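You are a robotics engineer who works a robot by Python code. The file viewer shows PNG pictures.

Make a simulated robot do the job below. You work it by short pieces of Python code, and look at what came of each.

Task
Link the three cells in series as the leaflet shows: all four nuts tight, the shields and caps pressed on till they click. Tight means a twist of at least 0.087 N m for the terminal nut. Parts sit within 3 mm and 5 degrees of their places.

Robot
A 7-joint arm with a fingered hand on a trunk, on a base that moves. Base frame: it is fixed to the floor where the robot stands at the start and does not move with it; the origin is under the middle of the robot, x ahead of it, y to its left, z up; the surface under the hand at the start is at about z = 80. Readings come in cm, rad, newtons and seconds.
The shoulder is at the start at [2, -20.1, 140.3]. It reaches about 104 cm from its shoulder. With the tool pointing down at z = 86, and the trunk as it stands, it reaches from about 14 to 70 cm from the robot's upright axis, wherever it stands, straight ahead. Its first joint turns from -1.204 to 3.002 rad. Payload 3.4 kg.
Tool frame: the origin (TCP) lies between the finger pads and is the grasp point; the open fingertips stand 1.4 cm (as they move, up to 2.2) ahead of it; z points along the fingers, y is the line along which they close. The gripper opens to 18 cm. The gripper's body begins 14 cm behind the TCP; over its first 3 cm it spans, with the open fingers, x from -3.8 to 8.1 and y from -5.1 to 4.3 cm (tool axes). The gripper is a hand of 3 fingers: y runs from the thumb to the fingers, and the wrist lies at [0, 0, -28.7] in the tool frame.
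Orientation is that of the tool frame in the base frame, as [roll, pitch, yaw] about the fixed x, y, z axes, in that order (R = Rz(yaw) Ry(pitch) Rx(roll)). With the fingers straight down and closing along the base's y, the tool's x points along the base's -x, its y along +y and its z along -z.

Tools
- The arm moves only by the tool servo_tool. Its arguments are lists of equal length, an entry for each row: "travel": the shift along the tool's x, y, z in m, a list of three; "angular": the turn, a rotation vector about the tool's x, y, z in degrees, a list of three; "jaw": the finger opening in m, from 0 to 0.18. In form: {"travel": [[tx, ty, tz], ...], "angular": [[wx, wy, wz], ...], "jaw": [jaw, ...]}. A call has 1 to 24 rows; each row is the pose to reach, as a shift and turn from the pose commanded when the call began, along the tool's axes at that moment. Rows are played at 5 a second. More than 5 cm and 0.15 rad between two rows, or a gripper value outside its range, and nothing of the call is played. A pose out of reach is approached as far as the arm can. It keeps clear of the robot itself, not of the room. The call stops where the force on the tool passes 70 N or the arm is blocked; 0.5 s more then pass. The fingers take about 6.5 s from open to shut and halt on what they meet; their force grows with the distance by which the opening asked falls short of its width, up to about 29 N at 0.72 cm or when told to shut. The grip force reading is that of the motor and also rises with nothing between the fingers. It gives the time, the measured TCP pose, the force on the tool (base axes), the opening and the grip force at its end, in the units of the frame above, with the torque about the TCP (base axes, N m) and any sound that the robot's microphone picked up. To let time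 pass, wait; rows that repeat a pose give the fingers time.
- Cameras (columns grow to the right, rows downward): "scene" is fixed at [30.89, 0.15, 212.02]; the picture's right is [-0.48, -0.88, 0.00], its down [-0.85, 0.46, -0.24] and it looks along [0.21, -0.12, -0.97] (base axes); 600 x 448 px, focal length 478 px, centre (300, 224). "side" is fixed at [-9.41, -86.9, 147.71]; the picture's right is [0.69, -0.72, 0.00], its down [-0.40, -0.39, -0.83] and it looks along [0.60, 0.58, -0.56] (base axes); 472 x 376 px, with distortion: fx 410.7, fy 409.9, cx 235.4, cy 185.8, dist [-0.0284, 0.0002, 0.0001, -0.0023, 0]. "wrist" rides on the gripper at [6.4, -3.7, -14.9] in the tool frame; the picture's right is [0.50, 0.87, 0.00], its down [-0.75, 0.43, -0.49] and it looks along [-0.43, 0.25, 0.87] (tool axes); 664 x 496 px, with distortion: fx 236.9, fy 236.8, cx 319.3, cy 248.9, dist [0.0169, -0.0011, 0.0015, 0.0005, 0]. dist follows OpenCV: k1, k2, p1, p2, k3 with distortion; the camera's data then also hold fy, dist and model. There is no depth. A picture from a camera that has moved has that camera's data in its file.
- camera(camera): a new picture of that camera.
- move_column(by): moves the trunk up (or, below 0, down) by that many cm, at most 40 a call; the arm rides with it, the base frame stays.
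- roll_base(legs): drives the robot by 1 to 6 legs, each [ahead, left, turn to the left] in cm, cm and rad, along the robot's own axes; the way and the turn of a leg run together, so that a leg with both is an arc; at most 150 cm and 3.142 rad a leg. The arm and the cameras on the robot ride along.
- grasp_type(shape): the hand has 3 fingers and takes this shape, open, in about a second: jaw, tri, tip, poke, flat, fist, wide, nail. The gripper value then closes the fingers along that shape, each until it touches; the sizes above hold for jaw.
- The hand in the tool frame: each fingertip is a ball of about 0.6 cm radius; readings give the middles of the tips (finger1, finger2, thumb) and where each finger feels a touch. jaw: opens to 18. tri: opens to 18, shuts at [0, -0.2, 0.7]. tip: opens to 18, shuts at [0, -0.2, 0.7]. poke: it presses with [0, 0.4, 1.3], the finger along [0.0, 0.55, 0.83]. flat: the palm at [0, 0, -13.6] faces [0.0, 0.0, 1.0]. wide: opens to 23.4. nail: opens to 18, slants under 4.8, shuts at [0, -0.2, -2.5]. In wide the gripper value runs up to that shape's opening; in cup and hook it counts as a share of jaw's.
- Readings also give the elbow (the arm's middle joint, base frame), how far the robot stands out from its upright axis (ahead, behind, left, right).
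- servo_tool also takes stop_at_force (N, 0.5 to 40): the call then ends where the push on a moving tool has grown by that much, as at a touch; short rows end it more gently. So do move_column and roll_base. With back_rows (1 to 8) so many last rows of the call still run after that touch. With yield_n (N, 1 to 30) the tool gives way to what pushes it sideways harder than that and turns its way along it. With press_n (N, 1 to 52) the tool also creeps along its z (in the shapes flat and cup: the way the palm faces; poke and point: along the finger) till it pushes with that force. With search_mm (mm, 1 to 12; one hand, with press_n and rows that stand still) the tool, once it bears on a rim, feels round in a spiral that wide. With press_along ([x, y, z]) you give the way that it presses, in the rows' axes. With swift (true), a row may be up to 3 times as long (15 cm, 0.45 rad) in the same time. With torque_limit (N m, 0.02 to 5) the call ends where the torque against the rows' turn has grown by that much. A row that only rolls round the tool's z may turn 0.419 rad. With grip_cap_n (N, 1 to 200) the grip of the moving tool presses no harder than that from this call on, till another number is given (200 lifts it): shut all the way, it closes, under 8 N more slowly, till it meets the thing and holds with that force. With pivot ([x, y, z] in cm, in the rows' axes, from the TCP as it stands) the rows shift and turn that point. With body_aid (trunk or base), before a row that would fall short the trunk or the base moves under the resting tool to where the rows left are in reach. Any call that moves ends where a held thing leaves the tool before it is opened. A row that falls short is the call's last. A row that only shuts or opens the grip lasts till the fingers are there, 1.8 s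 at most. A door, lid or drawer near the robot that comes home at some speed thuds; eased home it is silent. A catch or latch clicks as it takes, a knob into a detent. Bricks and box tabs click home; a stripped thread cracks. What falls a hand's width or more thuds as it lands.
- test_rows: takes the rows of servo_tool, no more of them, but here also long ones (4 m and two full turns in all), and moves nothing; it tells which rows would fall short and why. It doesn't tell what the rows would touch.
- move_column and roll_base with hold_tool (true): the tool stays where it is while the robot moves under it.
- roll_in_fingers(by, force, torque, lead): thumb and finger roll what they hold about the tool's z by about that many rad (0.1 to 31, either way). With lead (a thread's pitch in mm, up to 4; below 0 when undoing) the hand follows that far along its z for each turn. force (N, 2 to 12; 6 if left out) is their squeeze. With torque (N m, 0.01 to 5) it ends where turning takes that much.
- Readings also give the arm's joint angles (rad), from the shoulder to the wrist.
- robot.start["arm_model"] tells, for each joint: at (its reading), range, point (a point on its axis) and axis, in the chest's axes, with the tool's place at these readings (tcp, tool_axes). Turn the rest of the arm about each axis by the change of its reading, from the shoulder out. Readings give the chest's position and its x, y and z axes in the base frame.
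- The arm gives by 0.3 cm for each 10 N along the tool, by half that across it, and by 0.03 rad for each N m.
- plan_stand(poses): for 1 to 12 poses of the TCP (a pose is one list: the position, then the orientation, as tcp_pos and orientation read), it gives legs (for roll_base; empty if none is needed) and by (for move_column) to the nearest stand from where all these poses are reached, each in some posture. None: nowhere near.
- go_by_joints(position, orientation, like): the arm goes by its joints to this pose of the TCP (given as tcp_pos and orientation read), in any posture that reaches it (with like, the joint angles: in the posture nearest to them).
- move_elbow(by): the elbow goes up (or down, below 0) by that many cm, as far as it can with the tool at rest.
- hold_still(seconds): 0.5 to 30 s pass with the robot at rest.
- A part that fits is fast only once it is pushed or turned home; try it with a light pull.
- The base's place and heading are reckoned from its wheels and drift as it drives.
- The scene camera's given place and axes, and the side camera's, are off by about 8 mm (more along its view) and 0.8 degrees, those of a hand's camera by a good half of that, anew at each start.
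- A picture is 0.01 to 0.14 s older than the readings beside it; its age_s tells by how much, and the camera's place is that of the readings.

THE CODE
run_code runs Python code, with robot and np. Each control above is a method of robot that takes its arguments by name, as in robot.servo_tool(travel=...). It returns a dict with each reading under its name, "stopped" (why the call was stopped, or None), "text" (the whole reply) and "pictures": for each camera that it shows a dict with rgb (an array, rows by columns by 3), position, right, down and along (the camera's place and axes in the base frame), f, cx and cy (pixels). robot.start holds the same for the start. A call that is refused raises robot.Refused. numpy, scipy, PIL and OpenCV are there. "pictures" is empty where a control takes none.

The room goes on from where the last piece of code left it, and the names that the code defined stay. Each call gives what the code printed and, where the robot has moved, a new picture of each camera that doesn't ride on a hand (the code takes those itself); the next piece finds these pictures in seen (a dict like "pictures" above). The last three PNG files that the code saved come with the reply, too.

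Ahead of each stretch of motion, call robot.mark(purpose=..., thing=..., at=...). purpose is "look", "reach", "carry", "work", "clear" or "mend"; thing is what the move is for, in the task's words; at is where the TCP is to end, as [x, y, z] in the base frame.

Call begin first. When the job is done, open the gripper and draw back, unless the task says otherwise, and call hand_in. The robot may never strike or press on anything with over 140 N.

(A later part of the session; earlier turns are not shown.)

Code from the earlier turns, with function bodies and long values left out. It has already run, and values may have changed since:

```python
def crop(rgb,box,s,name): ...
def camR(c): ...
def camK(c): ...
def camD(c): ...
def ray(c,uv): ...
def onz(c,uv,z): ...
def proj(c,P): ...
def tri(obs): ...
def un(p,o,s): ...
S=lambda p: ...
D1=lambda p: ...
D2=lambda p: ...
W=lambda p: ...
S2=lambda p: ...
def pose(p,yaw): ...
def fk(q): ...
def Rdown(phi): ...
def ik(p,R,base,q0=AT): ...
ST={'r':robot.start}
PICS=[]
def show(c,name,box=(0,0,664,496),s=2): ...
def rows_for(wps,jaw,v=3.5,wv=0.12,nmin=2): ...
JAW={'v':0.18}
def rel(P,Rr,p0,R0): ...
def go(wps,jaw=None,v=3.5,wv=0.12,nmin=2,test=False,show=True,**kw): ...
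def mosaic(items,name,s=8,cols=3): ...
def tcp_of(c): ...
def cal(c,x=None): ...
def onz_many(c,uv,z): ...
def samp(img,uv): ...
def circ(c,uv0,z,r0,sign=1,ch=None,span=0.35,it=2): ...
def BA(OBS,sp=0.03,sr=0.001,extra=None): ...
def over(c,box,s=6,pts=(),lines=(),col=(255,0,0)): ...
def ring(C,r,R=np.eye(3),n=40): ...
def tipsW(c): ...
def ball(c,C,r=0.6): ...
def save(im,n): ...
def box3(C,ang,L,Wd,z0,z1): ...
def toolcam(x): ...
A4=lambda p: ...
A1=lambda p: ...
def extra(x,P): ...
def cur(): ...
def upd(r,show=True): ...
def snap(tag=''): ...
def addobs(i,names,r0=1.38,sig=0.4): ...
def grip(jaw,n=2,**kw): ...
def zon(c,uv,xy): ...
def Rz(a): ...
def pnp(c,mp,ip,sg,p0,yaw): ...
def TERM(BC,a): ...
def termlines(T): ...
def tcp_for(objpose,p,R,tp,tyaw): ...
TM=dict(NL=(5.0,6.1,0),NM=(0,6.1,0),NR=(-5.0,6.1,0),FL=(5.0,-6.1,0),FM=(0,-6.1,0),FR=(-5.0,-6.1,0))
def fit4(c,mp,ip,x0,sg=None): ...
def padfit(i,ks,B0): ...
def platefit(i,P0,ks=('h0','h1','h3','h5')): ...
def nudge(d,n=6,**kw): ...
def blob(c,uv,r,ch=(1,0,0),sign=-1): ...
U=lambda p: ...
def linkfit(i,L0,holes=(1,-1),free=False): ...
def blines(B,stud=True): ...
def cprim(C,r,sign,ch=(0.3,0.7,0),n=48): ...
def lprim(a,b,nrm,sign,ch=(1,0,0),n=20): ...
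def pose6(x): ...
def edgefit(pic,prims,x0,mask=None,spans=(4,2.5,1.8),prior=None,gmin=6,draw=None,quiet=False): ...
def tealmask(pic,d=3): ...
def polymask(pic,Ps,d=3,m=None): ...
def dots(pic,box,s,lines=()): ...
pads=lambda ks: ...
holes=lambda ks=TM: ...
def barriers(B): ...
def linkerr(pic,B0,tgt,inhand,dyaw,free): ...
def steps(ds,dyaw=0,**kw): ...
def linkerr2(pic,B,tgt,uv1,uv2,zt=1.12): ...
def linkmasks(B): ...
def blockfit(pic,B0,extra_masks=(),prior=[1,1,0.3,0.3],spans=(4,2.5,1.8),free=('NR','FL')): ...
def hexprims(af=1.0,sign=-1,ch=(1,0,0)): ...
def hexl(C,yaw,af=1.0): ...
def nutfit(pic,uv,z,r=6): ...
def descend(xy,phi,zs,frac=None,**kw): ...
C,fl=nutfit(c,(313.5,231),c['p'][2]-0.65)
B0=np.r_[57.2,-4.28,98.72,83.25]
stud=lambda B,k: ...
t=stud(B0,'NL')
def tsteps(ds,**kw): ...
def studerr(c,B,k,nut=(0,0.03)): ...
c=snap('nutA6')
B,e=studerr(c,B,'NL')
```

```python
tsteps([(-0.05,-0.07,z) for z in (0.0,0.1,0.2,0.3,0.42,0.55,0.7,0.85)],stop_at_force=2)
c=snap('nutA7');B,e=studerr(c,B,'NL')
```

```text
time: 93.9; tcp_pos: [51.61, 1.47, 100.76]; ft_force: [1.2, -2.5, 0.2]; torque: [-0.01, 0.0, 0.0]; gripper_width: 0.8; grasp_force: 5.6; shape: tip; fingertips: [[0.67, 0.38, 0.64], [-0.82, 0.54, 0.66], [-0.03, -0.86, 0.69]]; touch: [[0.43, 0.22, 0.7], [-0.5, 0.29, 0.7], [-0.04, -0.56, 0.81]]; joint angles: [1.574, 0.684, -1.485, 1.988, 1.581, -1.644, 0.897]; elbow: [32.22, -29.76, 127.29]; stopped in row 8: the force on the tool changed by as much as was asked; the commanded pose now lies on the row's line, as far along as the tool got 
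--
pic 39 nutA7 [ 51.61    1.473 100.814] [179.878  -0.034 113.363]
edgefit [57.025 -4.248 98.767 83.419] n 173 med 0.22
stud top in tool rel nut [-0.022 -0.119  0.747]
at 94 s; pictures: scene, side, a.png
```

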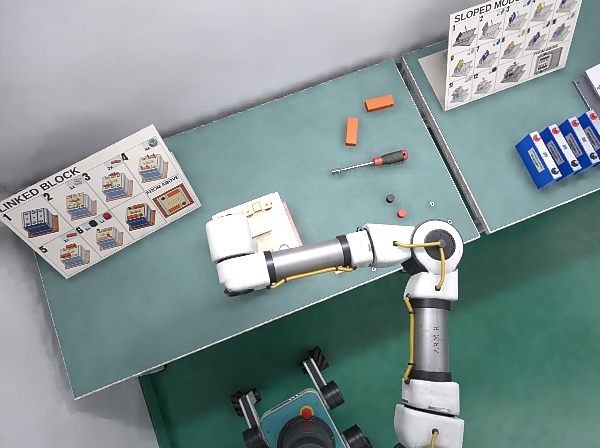

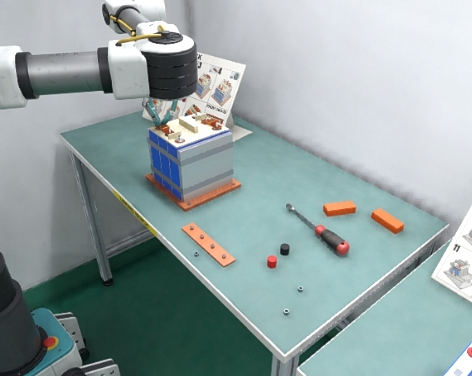

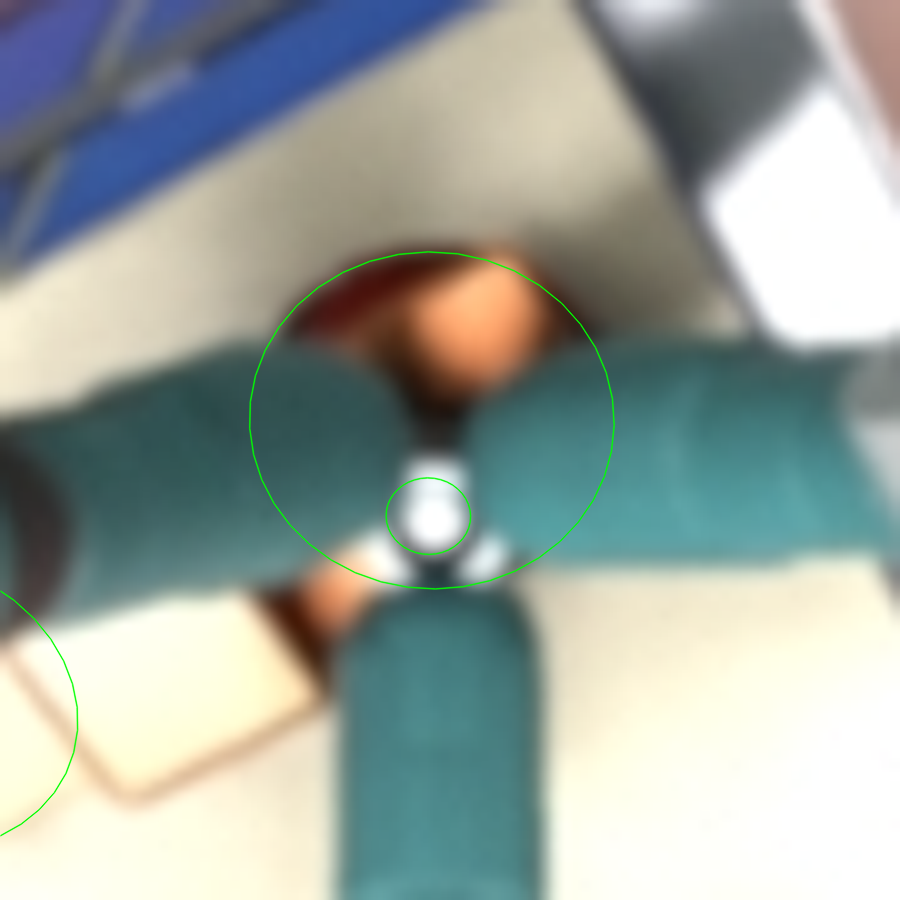

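```python
t=stud(B,'NL');robot.mark(purpose='work',thing='terminal nut',at=[t[0],t[1],100.45])
tsteps([(-0.04,-0.02,0)]*5,press_n=2.5)
c=snap('nutA8');B,e=studerr(c,B,'NL')
```

```text
time: 95.2; tcp_pos: [51.55, 1.49, 100.57]; ft_force: [0.7, -2.6, 2.5]; mean force: [0.73, -2.03, 2.21]; torque: [-0.02, -0.01, -0.02]; gripper_width: 0.83; grasp_force: 6.1; shape: tip; fingertips: [[0.77, 0.39, 0.5], [-0.82, 0.54, 0.66], [-0.03, -0.86, 0.69]]; touch: [[0.4, 0.23, 0.64], [-0.5, 0.31, 0.66], [-0.01, -0.48, 0.67]]; joint angles: [1.573, 0.684, -1.487, 1.99, 1.578, -1.642, 0.895]; elbow: [32.29, -29.42, 127.33] 
--
pic 40 nutA8 [ 51.711   1.335 100.557] [179.727  -0.008 113.395]
edgefit [57.125 -4.357 98.629 83.363] n 169 med 0.2
stud top in tool rel nut [ 0.007 -0.103  0.627]
at 95 s; pictures: scene, side, a.png
```

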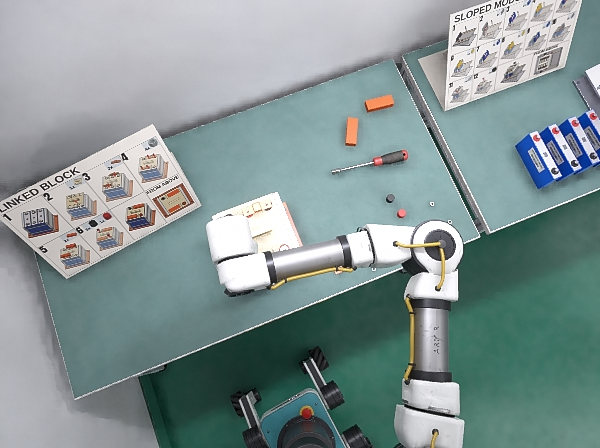

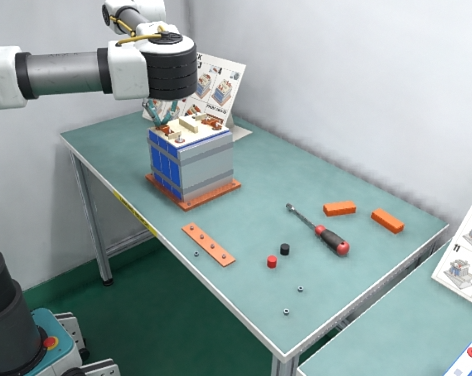

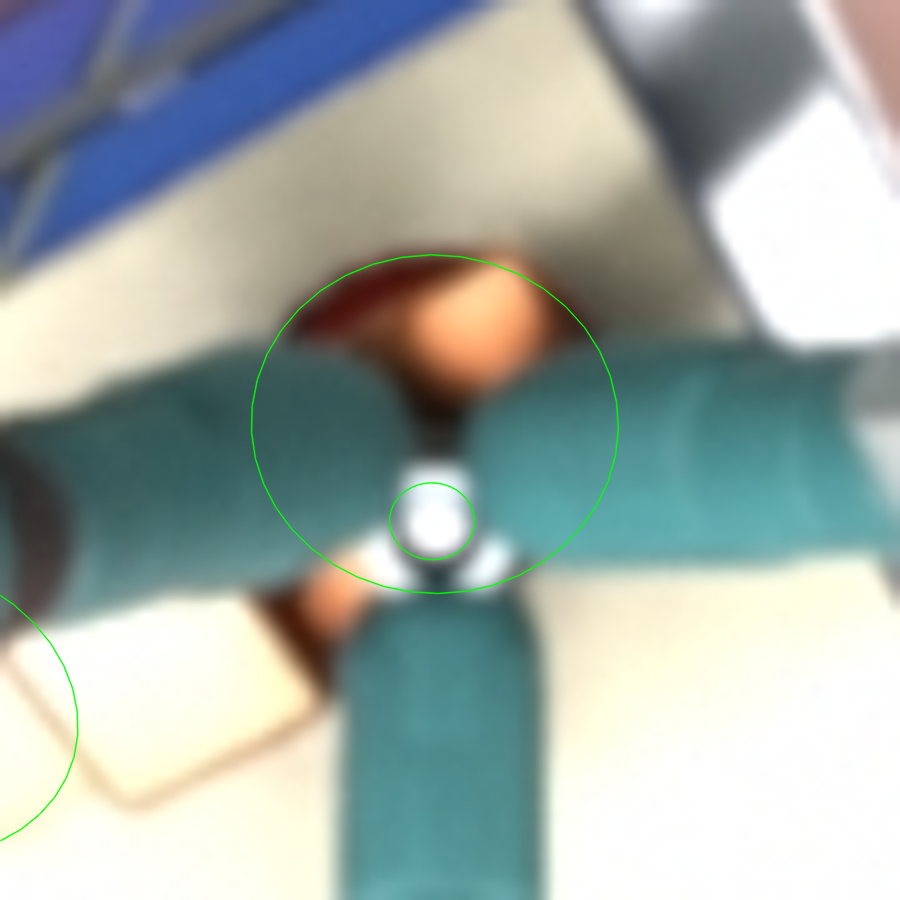

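```python
r=upd(robot.roll_in_fingers(by=6.3,force=6,torque=0.11,lead=1.0))
c=snap('nutA9');B,e=studerr(c,B,'NL');show(c,'b.png',(270,180,360,270),10)
```

```text
time: 116.5; tcp_pos: [51.48, 1.39, 101.36]; ft_force: [-0.7, 0.7, -0.1]; mean force: [-0.2, 0.61, 0.23]; torque: [0.02, 0.03, 0.02]; gripper_width: 0.0; grasp_force: 5.5; shape: tip; fingertips: [[0.54, 0.26, 0.84], [-0.47, 0.25, 0.78], [0.03, -0.43, 0.62]]; joint angles: [1.422, 0.66, -1.283, 1.984, 1.515, -1.791, -0.506]; elbow: [32.24, -28.78, 122.69]; fingers rolled: 4.887; strokes: 3; stopped: the grip shut on nothing 
--
pic 41 nutA9 [ 51.506   1.354 101.394] [ 179.867    0.136 -166.497]
edgefit [56.934 -4.404 98.622 83.376] n 205 med 0.21
stud top in tool rel nut [ 0.077 -0.106  1.471]
at 117 s; pictures: scene, side, a.png, b.png
```

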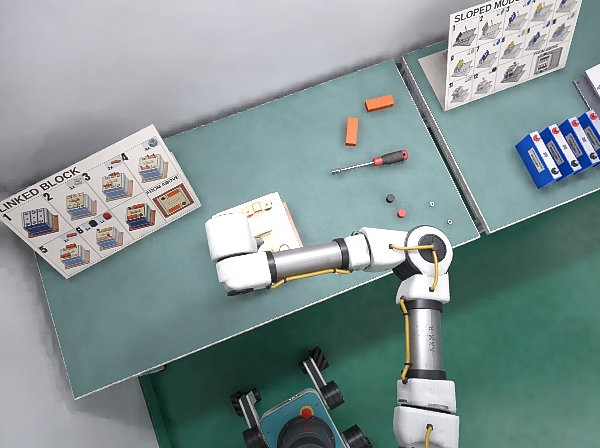

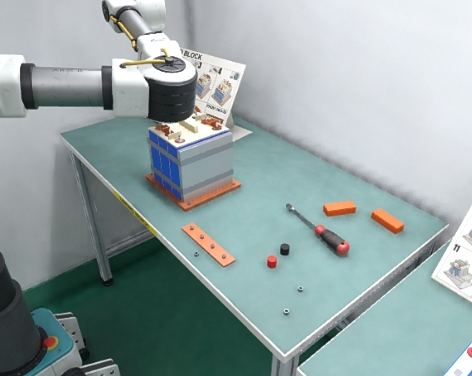

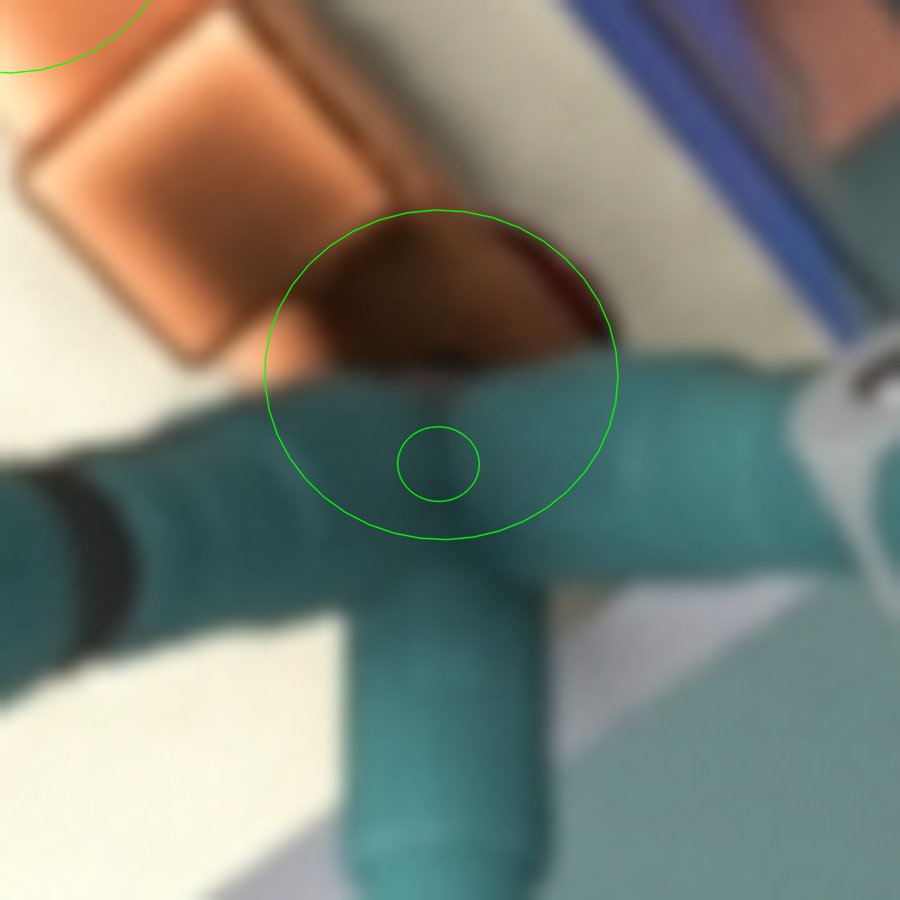

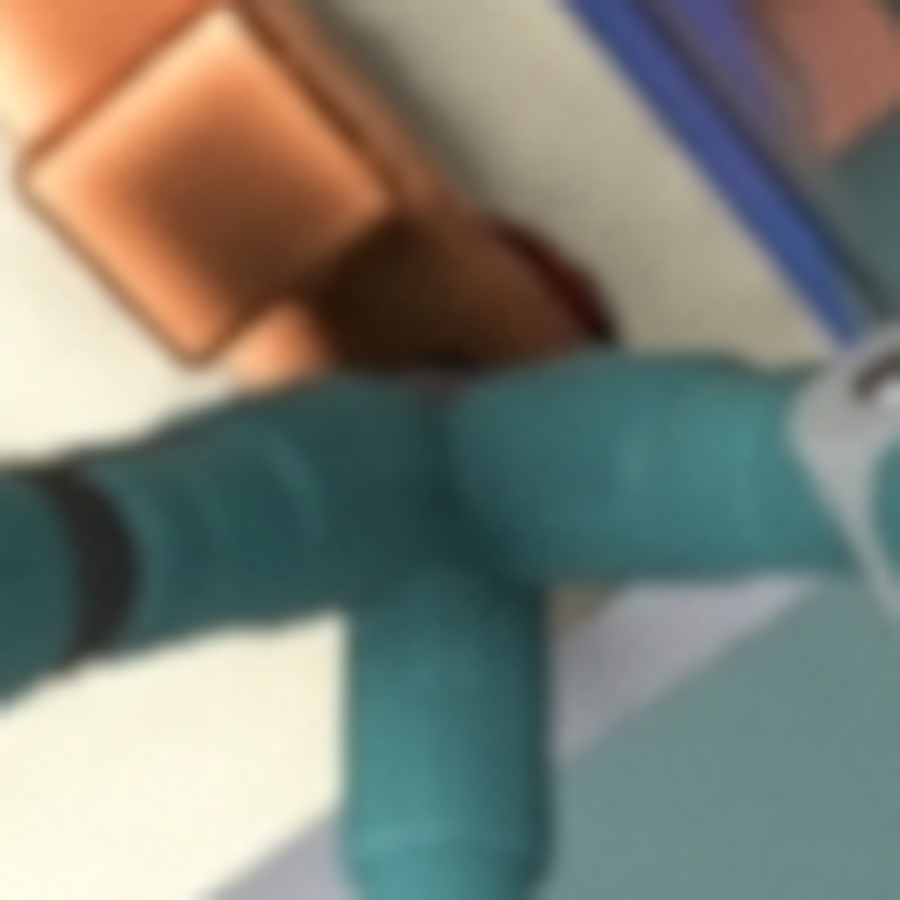

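```python
def yawof(R): return np.degrees(np.arctan2(R[1,0],R[0,0]))%360
def roll(deg,step=22,**kw):
    n=int(np.ceil(abs(deg)/step)); a=np.linspace(0,deg,n+1)[1:]
    return upd(robot.servo_tool(travel=[[0,0,0]]*n,angular=[[0,0,float(x)] for x in a],jaw=[JAW['v']]*n,**kw))
JAW['v']=0.016
roll(-47,16)
c=snap('nutA10');B,e=studerr(c,B,'NL');show(c,'b.png',(270,180,360,270),10)
print(ST['r']['text'])
```

```text
time: 117.7; tcp_pos: [51.45, 1.34, 101.32]; ft_force: [0.5, 0.9, -0.1]; torque: [0.01, 0.01, 0.0]; gripper_width: 1.49; grasp_force: 0.1; shape: tip; fingertips: [[1.22, 0.71, 0.71], [-1.16, 0.67, 0.74], [-0.04, -1.4, 0.74]]; joint angles: [1.477, 0.672, -1.346, 1.983, 1.548, -1.745, -1.326]; elbow: [32.56, -29.15, 124.32] 
--
pic 42 nutA10 [ 51.563   1.343 101.265] [ 179.731    0.158 -119.594]
edgefit [57.043 -4.388 98.563 83.457] n 218 med 0.2
stud top in tool rel nut [ 0.068 -0.061  1.402]
time: 117.7
tcp_pos: [51.45, 1.34, 101.32]
orientation: [3.135, 0.003, -2.088]
ft_force: [0.5, 0.9, -0.1]
torque: [0.01, 0.01, 0.0]
gripper_width: 1.49
grasp_force: 0.1
shape: tip
fingertips: [[1.22, 0.71, 0.71], [-1.16, 0.67, 0.74], [-0.04, -1.4, 0.74]]
joint angles: [1.477, 0.672, -1.346, 1.983, 1.548, -1.745, -1.326]
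elbow: [32.56, -29.15, 124.32]
joints allow a turn about the tool's z of: [4.363, -1.571]
trunk travel left (down, up): [-38.0, 16.3]
robot x, y, heading: [-2.17, 12.08, -0.0]
stands out: [60.2, 27.2, 25.3, 49.4]
chest position: [-1.14, 11.8, 127.25]
chest axes: [[0.9997, 0.0005, -0.0255], [-0.0004, 1.0, 0.0037], [0.0255, -0.0037, 0.9997]]
at 118 s; pictures: scene, side, a.png, b.png
```

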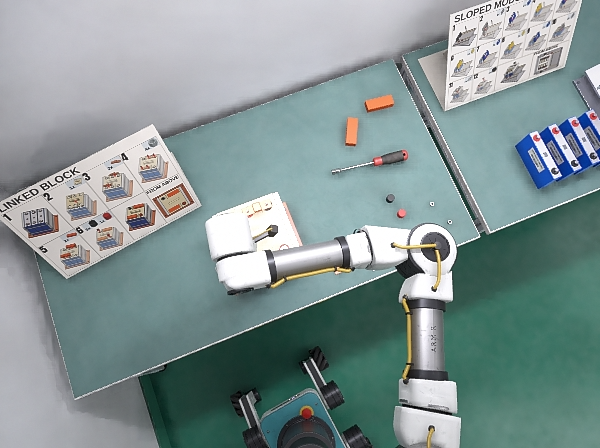

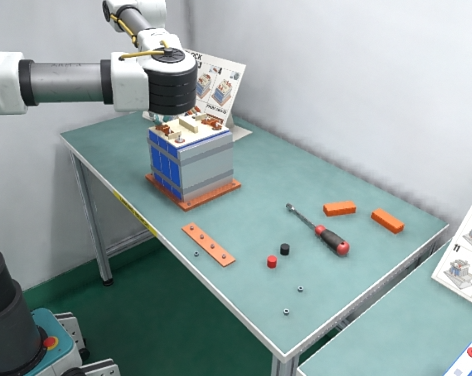

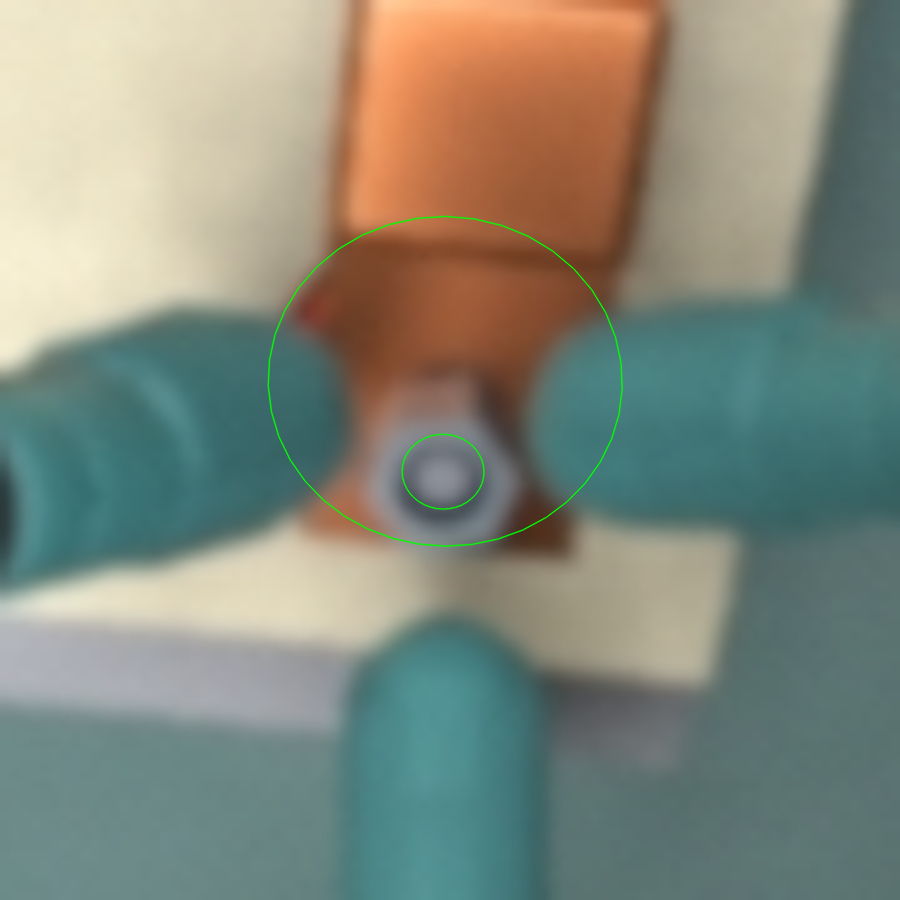

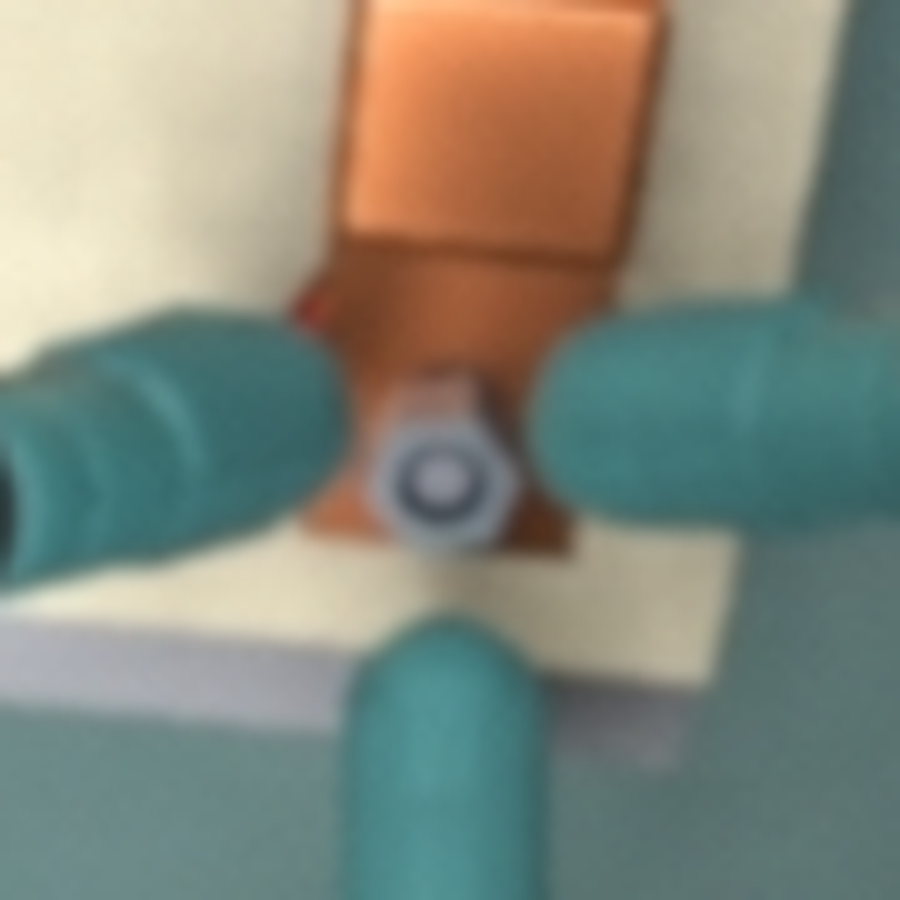

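```python
tsteps([(0.04,-0.04,z) for z in (0.35,0.72)])
grip(0.0,2,grip_cap_n=7)
c=snap('nutA11');B,e=studerr(c,B,'NL')
roll(240,16,torque_limit=0.08)
c=snap('nutA12');B,e=studerr(c,B,'NL')
mosaic([(PICS[-2],(270,180,360,270)),(PICS[-1],(270,180,360,270))],'b.png',8,2)
```

```text
time: 118.5; tcp_pos: [51.56, 1.33, 100.7]; ft_force: [-0.2, 0.0, 0.0]; torque: [-0.03, 0.03, -0.01]; gripper_width: 1.49; grasp_force: 0.1; shape: tip; fingertips: [[1.22, 0.71, 0.71], [-1.16, 0.67, 0.74], [-0.04, -1.4, 0.74]]; joint angles: [1.464, 0.672, -1.353, 1.983, 1.534, -1.737, -1.325]; elbow: [32.2, -29.7, 123.86] 
--
time: 120.1; tcp_pos: [51.59, 1.32, 100.66]; ft_force: [-0.1, 0.1, 0.1]; mean force: [0.4, -0.19, 0.2]; torque: [-0.04, -0.01, -0.01]; gripper_width: 0.69; grasp_force: 7.0; shape: tip; fingertips: [[0.83, 0.53, 0.63], [-0.77, 0.47, 0.7], [-0.01, -0.92, 0.65]]; touch: [[0.38, 0.27, 0.68], [-0.44, 0.34, 0.73], [-0.07, -0.51, 0.67]]; joint angles: [1.464, 0.672, -1.353, 1.984, 1.532, -1.737, -1.325]; elbow: [32.2, -29.7, 123.86] 
--
pic 43 nutA11 [ 51.606   1.293 100.515] [ 179.738    0.162 -119.829]
edgefit [57.026 -4.428 98.585 83.226] n 222 med 0.2
stud top in tool rel nut [ 0.057 -0.01   0.63 ]
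time: 124.3; tcp_pos: [51.61, 1.35, 100.7]; ft_force: [1.9, -0.1, -0.3]; torque: [0.03, 0.02, 0.0]; gripper_width: 0.59; grasp_force: 6.9; shape: tip; fingertips: [[0.72, 0.35, 0.71], [-0.84, 0.39, 0.67], [-0.01, -0.92, 0.65]]; touch: [[0.36, 0.25, 0.73], [-0.54, 0.16, 0.7], [-0.04, -0.54, 0.69]]; joint angles: [1.422, 0.661, -1.302, 1.988, 1.504, -1.778, 2.869]; elbow: [32.2, -29.24, 122.51] 
--
pic 44 nutA12 [ 51.644   1.233 100.542] [179.798  -0.19    0.222]
edgefit [57.175 -4.418 98.594 83.378] n 183 med 0.2
stud top in tool rel nut [ 0.046 -0.051  0.648]
at 124 s; pictures: scene, side, a.png, b.png
```

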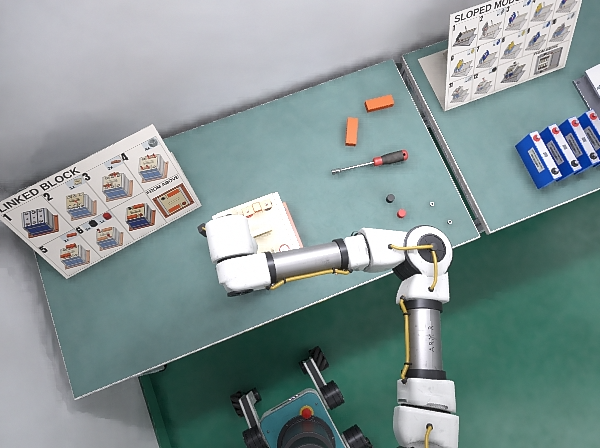

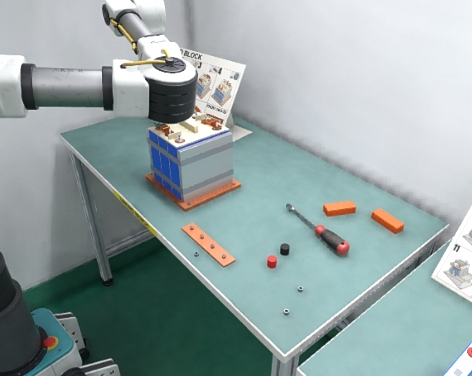

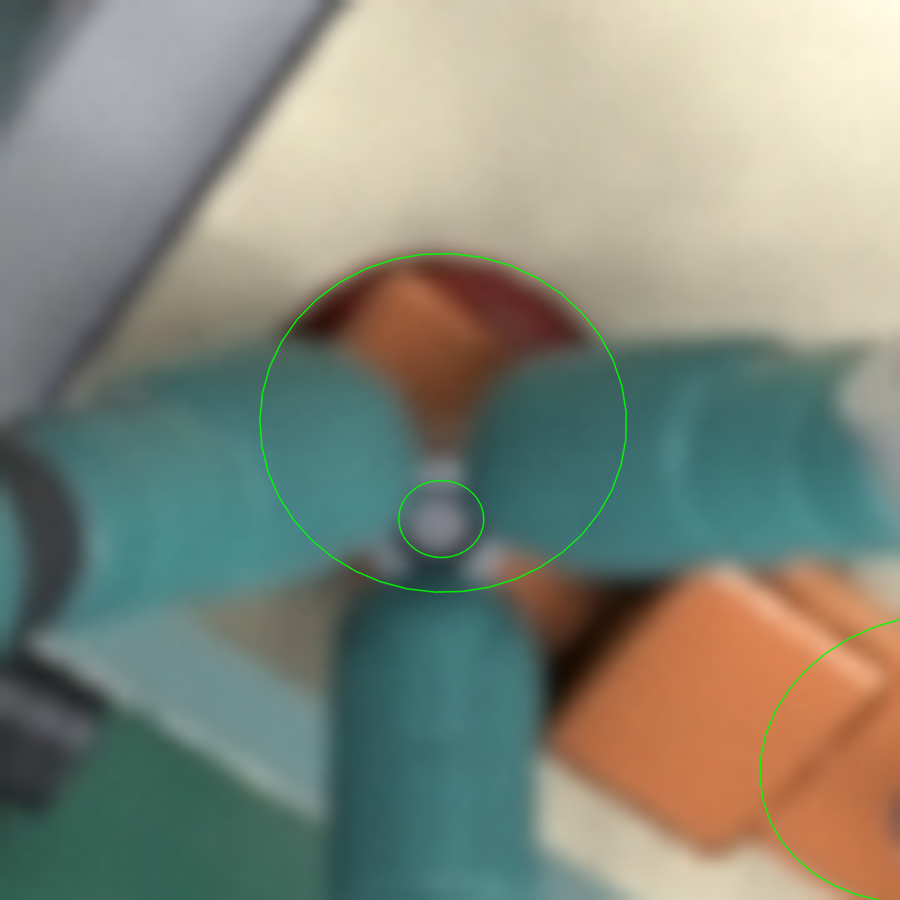

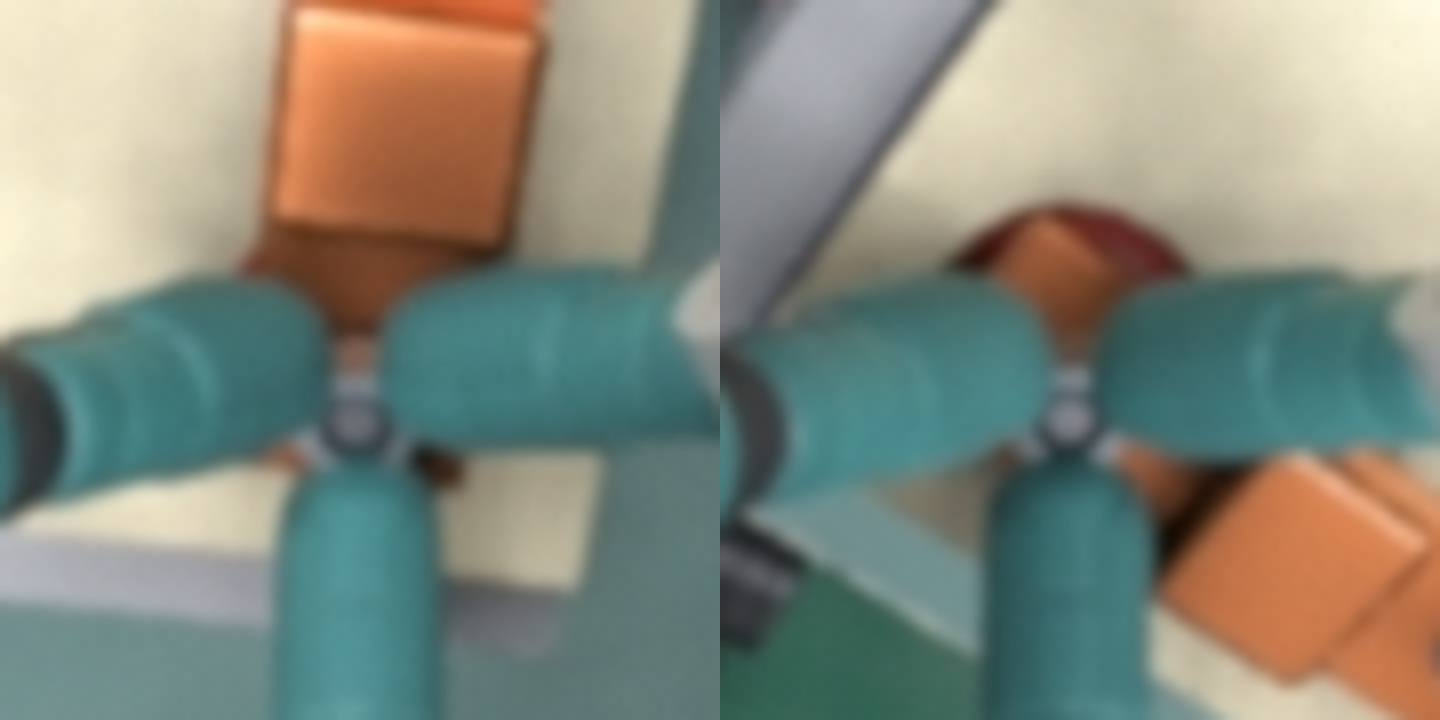

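```python
def back(deg=240,lift=0.75,jaw=0.016,show=False):
    JAW['v']=jaw;n=int(np.ceil(abs(deg)/22));a=np.linspace(0,-deg,n+1)[1:]
    t=[[0,0,0],[0,0,-lift/200],[0,0,-lift/100]]+[[0,0,-lift/100]]*n
    r=upd(robot.servo_tool(travel=t,angular=[[0,0,0]]*3+[[0,0,float(x)] for x in a],jaw=[jaw]*len(t)),show);brief(r);return r
def brief(r): print('t',r['time'],'F',r['ft_force'],'T',r['torque'],'w',r['gripper_width'],'g',r['grasp_force'],'q7',r['joint angles'][6],'elb',r['elbow'][2],'stop',r['stopped'],[l for l in r['text'].split('\n') if 'sound' in l or 'hear' in l or 'click' in l or 'crack' in l])
back()
c=snap('nutA13');B,e=studerr(c,B,'NL')
mosaic([(PICS[42],(294,208,334,248)),(c,(294,208,334,248))],'b.png',18,2)
```

```text
t 128.5 F [-1.2, -0.4, 0.1] T [0.02, 0.01, -0.01] w 1.5 g 0.1 q7 -1.326 elb 123.84 stop None []
pic 45 nutA13 [ 51.691   1.278 101.488] [-179.92     0.024 -119.571]
edgefit [57.108 -4.351 98.639 83.325] n 220 med 0.22
stud top in tool rel nut [-0.009  0.048  1.548]
at 129 s; pictures: scene, side, a.png, b.png
```

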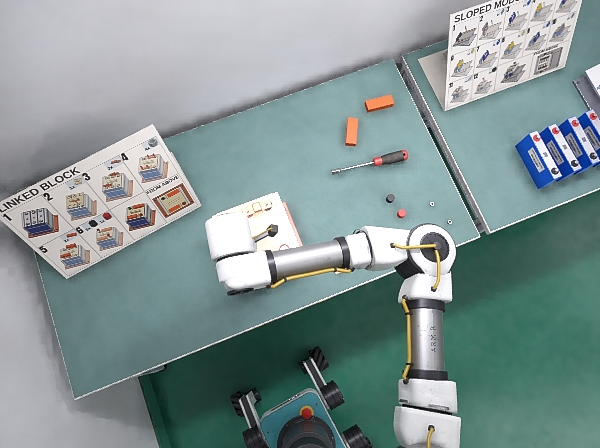

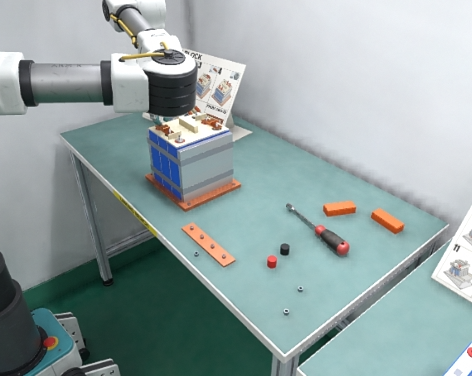

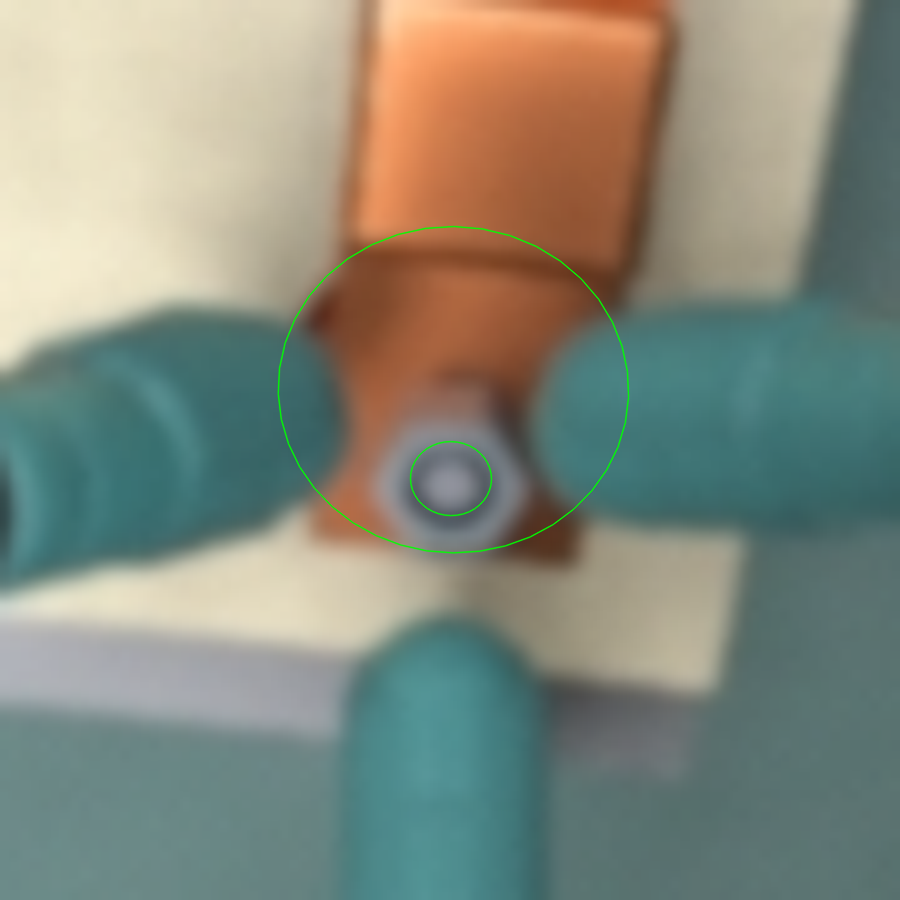

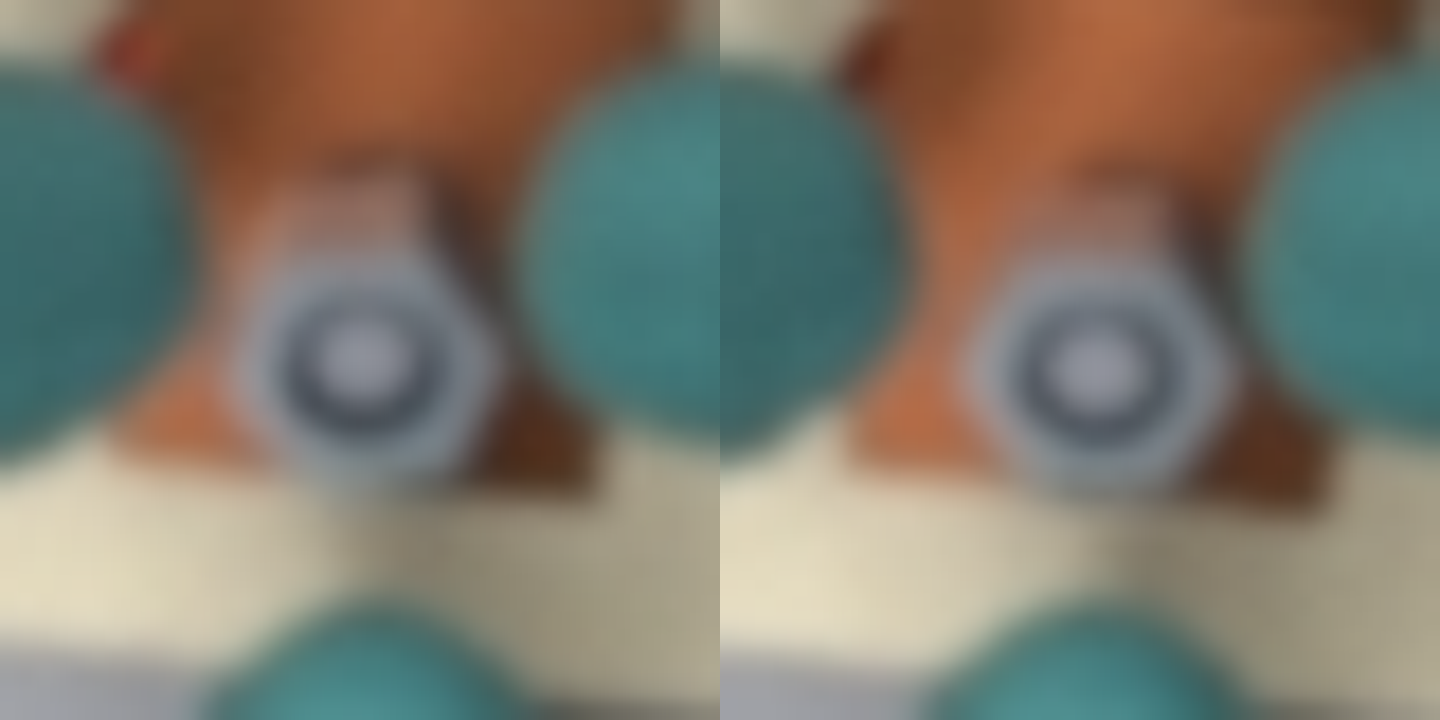

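```python
def quiet(fn,*a,**k):
    import io,contextlib
    with contextlib.redirect_stdout(io.StringIO()): return fn(*a,**k)
def lower_grip(e,zt,cap=7,gain=0.6):
    dz=0.5*(e[2]-zt)+0.5*np.clip(e[2]-zt,0.7,0.85)
    d=np.array([gain*e[0],gain*e[1],dz])/100;j=JAW['v'];JAW['v']=0.0
    r=upd(robot.servo_tool(travel=[(d*[1,1,0.5]).tolist()]+[d.tolist()]*4,angular=[[0,0,0]]*5,jaw=[j,j,j,0,0],grip_cap_n=cap),False);brief(r);return r
def stroke(k,zt,deg=240,lim=0.06):
    global B,e
    r=lower_grip(e,zt)
    if not 0.4<r['gripper_width']<1.3: print('bad grip');return 'bad'
    r=quiet(roll,deg,16,torque_limit=lim);brief(r);print(r['fingertips'],r.get('touch'))
    c=snap('stroke');B,e=studerr(c,B,k)
    return r['stopped']
for n_ in range(2):
    s_=stroke('NL',0.6-0.05*n_)
    if s_: break
    back();c=snap('top');B,e=studerr(c,B,'NL')
mosaic([(c,(284,198,344,258)) for c in PICS[-4:]],'b.png',10,2)
```

```text
t 131.6 F [-1.1, 0.5, 0.2] T [0.05, 0.02, 0.0] w 0.65 g 6.5 q7 -1.325 elb 123.63 stop None []
t 135.2 F [0.1, 0.7, 3.9] T [0.01, 0.03, 0.02] w 0.53 g 4.7 q7 2.857 elb 122.02 stop None []
[[0.65, 0.42, 0.64], [-0.77, 0.47, 0.67], [0.0, -0.83, 0.72]] [[0.3, 0.11, 0.94], [-0.54, 0.18, 0.91], [-0.02, -0.58, 0.88]]
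pic 46 stroke [ 51.611   1.344 100.807] [-179.684   -0.118    0.163]
edgefit [57.078 -4.31  98.706 82.919] n 179 med 0.2
stud top in tool rel nut [ 0.028 -0.086  0.801]
t 139.7 F [0.8, -0.2, 1.2] T [0.02, 0.01, 0.01] w 1.68 g 0.0 q7 -1.319 elb 124.29 stop None []
pic 47 top [ 51.638   1.349 101.383] [-179.806    0.14  -119.849]
edgefit [57.086 -4.349 98.736 83.366] n 218 med 0.21
stud top in tool rel nut [ 0.043 -0.009  1.347]
t 142.1 F [0.5, -0.8, -0.6] T [-0.05, 0.0, -0.05] w 0.58 g 5.3 q7 -1.323 elb 124.07 stop None []
t 146.1 F [-1.9, 1.6, 9.0] T [0.04, 0.05, 0.0] w 0.61 g 7.5 q7 2.864 elb 123.31 stop None []
[[0.49, 0.25, 0.53], [-0.63, 0.08, 0.5], [0.03, -0.5, 0.58]] [None, [-0.52, -0.05, 0.87], None]
pic 48 stroke [ 51.57    1.144 100.834] [-179.87    -0.341    0.177]
edgefit [57.077 -4.508 98.647 83.089] n 188 med 0.2
stud top in tool rel nut [ 0.047 -0.074  0.888]
t 150.7 F [-0.2, 0.0, 0.8] T [-0.01, 0.03, -0.02] w 1.53 g 0.1 q7 -1.325 elb 123.91 stop None []
pic 49 top [ 51.691   1.267 101.282] [ 179.905   -0.123 -119.636]
edgefit [57.14  -4.461 98.711 83.509] n 218 med 0.2
stud top in tool rel nut [ 0.082 -0.026  1.271]
at 151 s; pictures: scene, side, a.png, b.png
```

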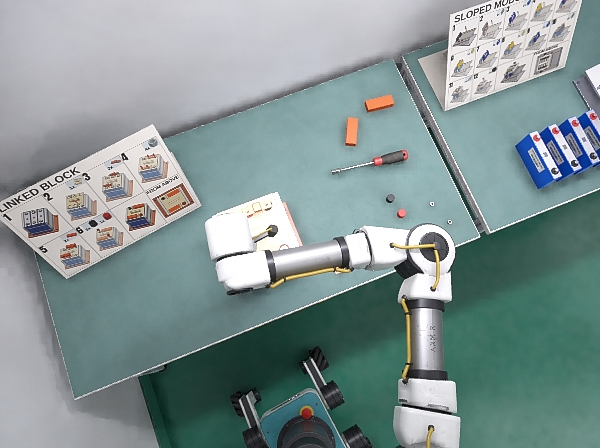

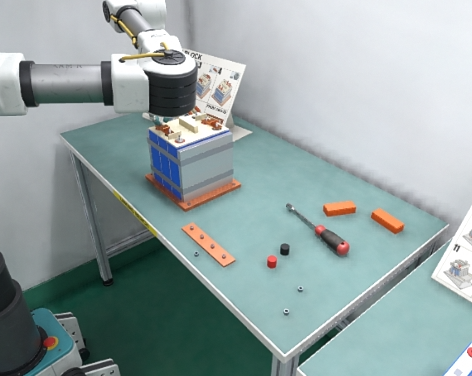

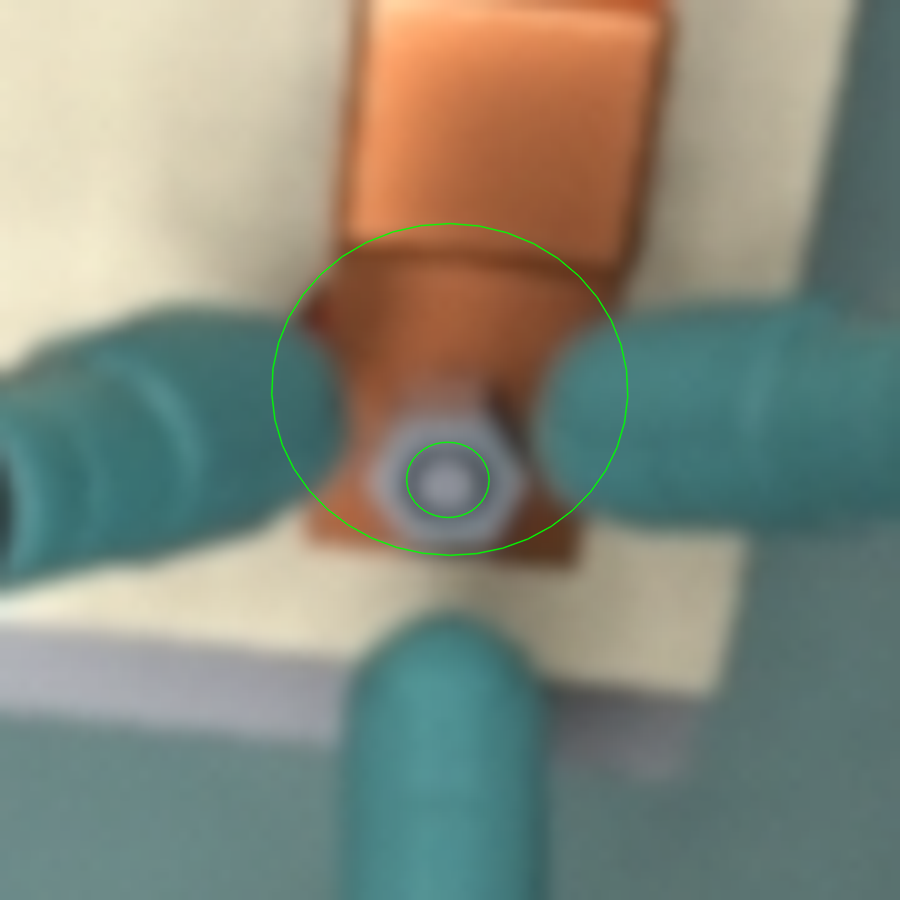

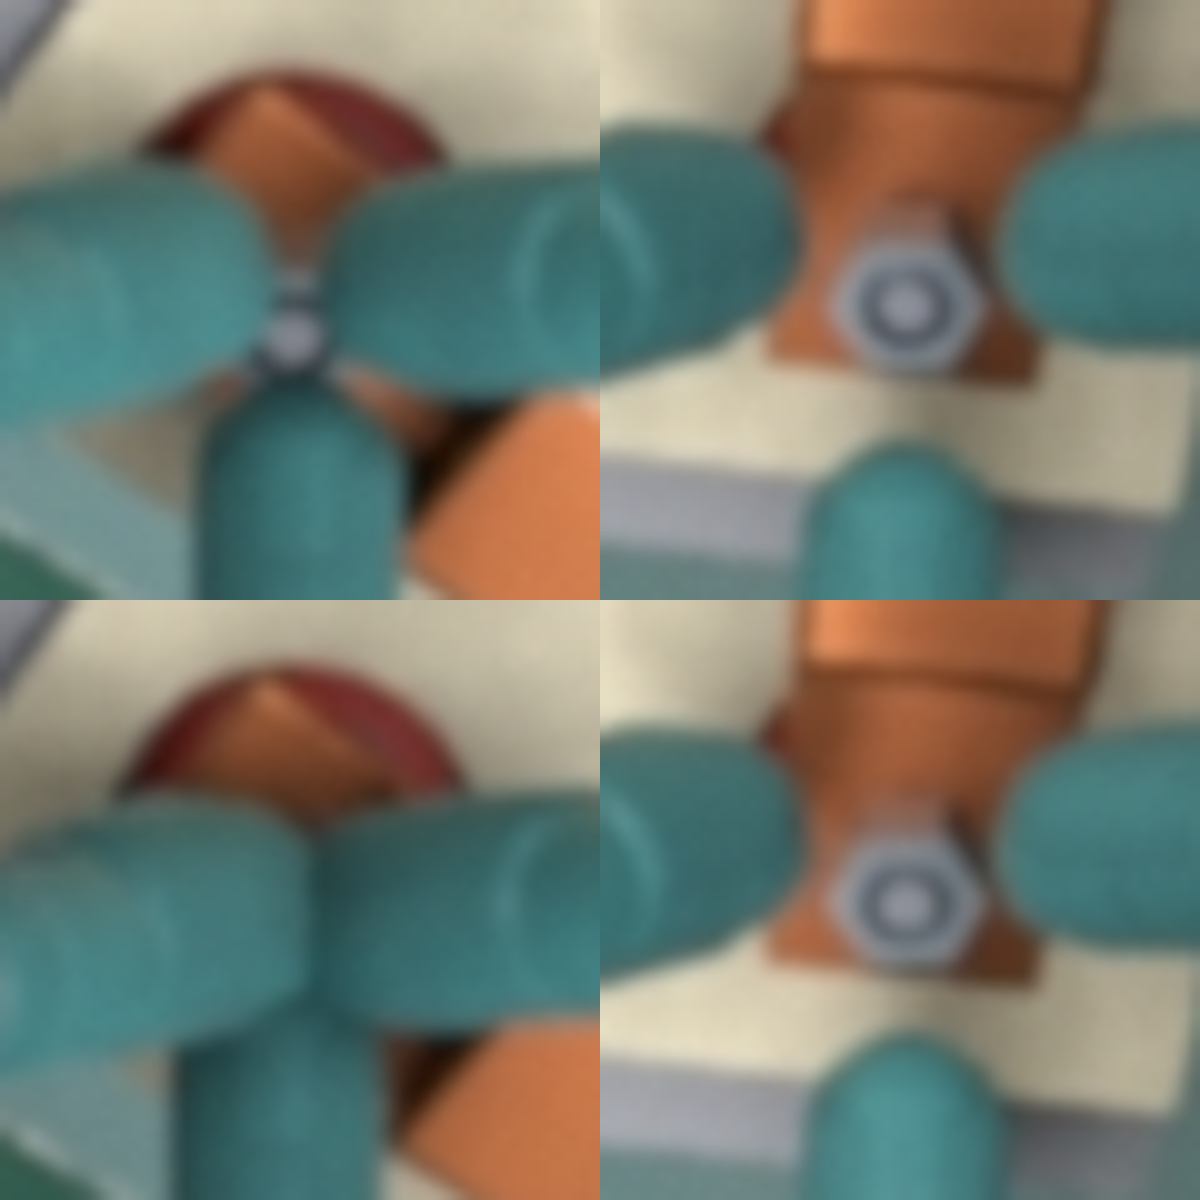

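```python
tsteps([(0.04,-0.015,z) for z in (0.35,0.6,0.75,0.9,1.05,1.2)],stop_at_force=2)
c=snap('down');B,e=studerr(c,B,'NL')
grip(0.0,3,grip_cap_n=6,press_n=2)
c=snap('grip');B,e=studerr(c,B,'NL')
mosaic([(c,(284,198,344,258)) for c in PICS[-2:]],'b.png',10,2)
```

```text
time: 152.7; tcp_pos: [51.44, 1.26, 100.3]; ft_force: [-1.3, 0.4, 2.0]; torque: [0.01, 0.0, -0.01]; gripper_width: 1.48; grasp_force: 0.0; shape: tip; fingertips: [[1.22, 0.89, 0.88], [-1.26, 0.69, 0.76], [0.0, -1.33, 0.76]]; touch: [[1.45, 0.49, 1.41], -, -]; joint angles: [1.452, 0.67, -1.344, 1.983, 1.524, -1.745, -1.326]; elbow: [32.34, -29.17, 123.49]; stopped in row 6: the force on the tool changed by as much as was asked; the commanded pose now lies on the row's line, as far along as the tool got 
--
pic 50 down [ 51.406   1.257 100.392] [ 179.917   -0.117 -119.796]
edgefit [56.885 -4.43  98.729 83.25 ] n 223 med 0.2
stud top in tool rel nut [-0.001 -0.041  0.364]
time: 153.9; tcp_pos: [51.47, 1.27, 100.28]; ft_force: [1.3, -0.2, 0.0]; mean force: [0.88, 0.6, 0.99]; torque: [0.03, 0.0, 0.01]; gripper_width: 0.64; grasp_force: 6.3; shape: tip; fingertips: [[0.68, 0.44, 0.68], [-0.82, 0.5, 0.71], [0.04, -0.88, 0.73]]; touch: [[0.38, 0.19, 0.71], [-0.59, 0.3, 0.86], [-0.03, -0.48, 0.66]]; joint angles: [1.45, 0.67, -1.342, 1.986, 1.522, -1.745, -1.325]; elbow: [32.34, -29.17, 123.49] 
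--
pic 51 grip [ 51.436   1.27  100.379] [ 179.926   -0.055 -119.8  ]
edgefit [56.903 -4.417 98.717 83.264] n 223 med 0.2
stud top in tool rel nut [ 0.007 -0.029  0.361]
at 154 s; pictures: scene, side, a.png, b.png
```

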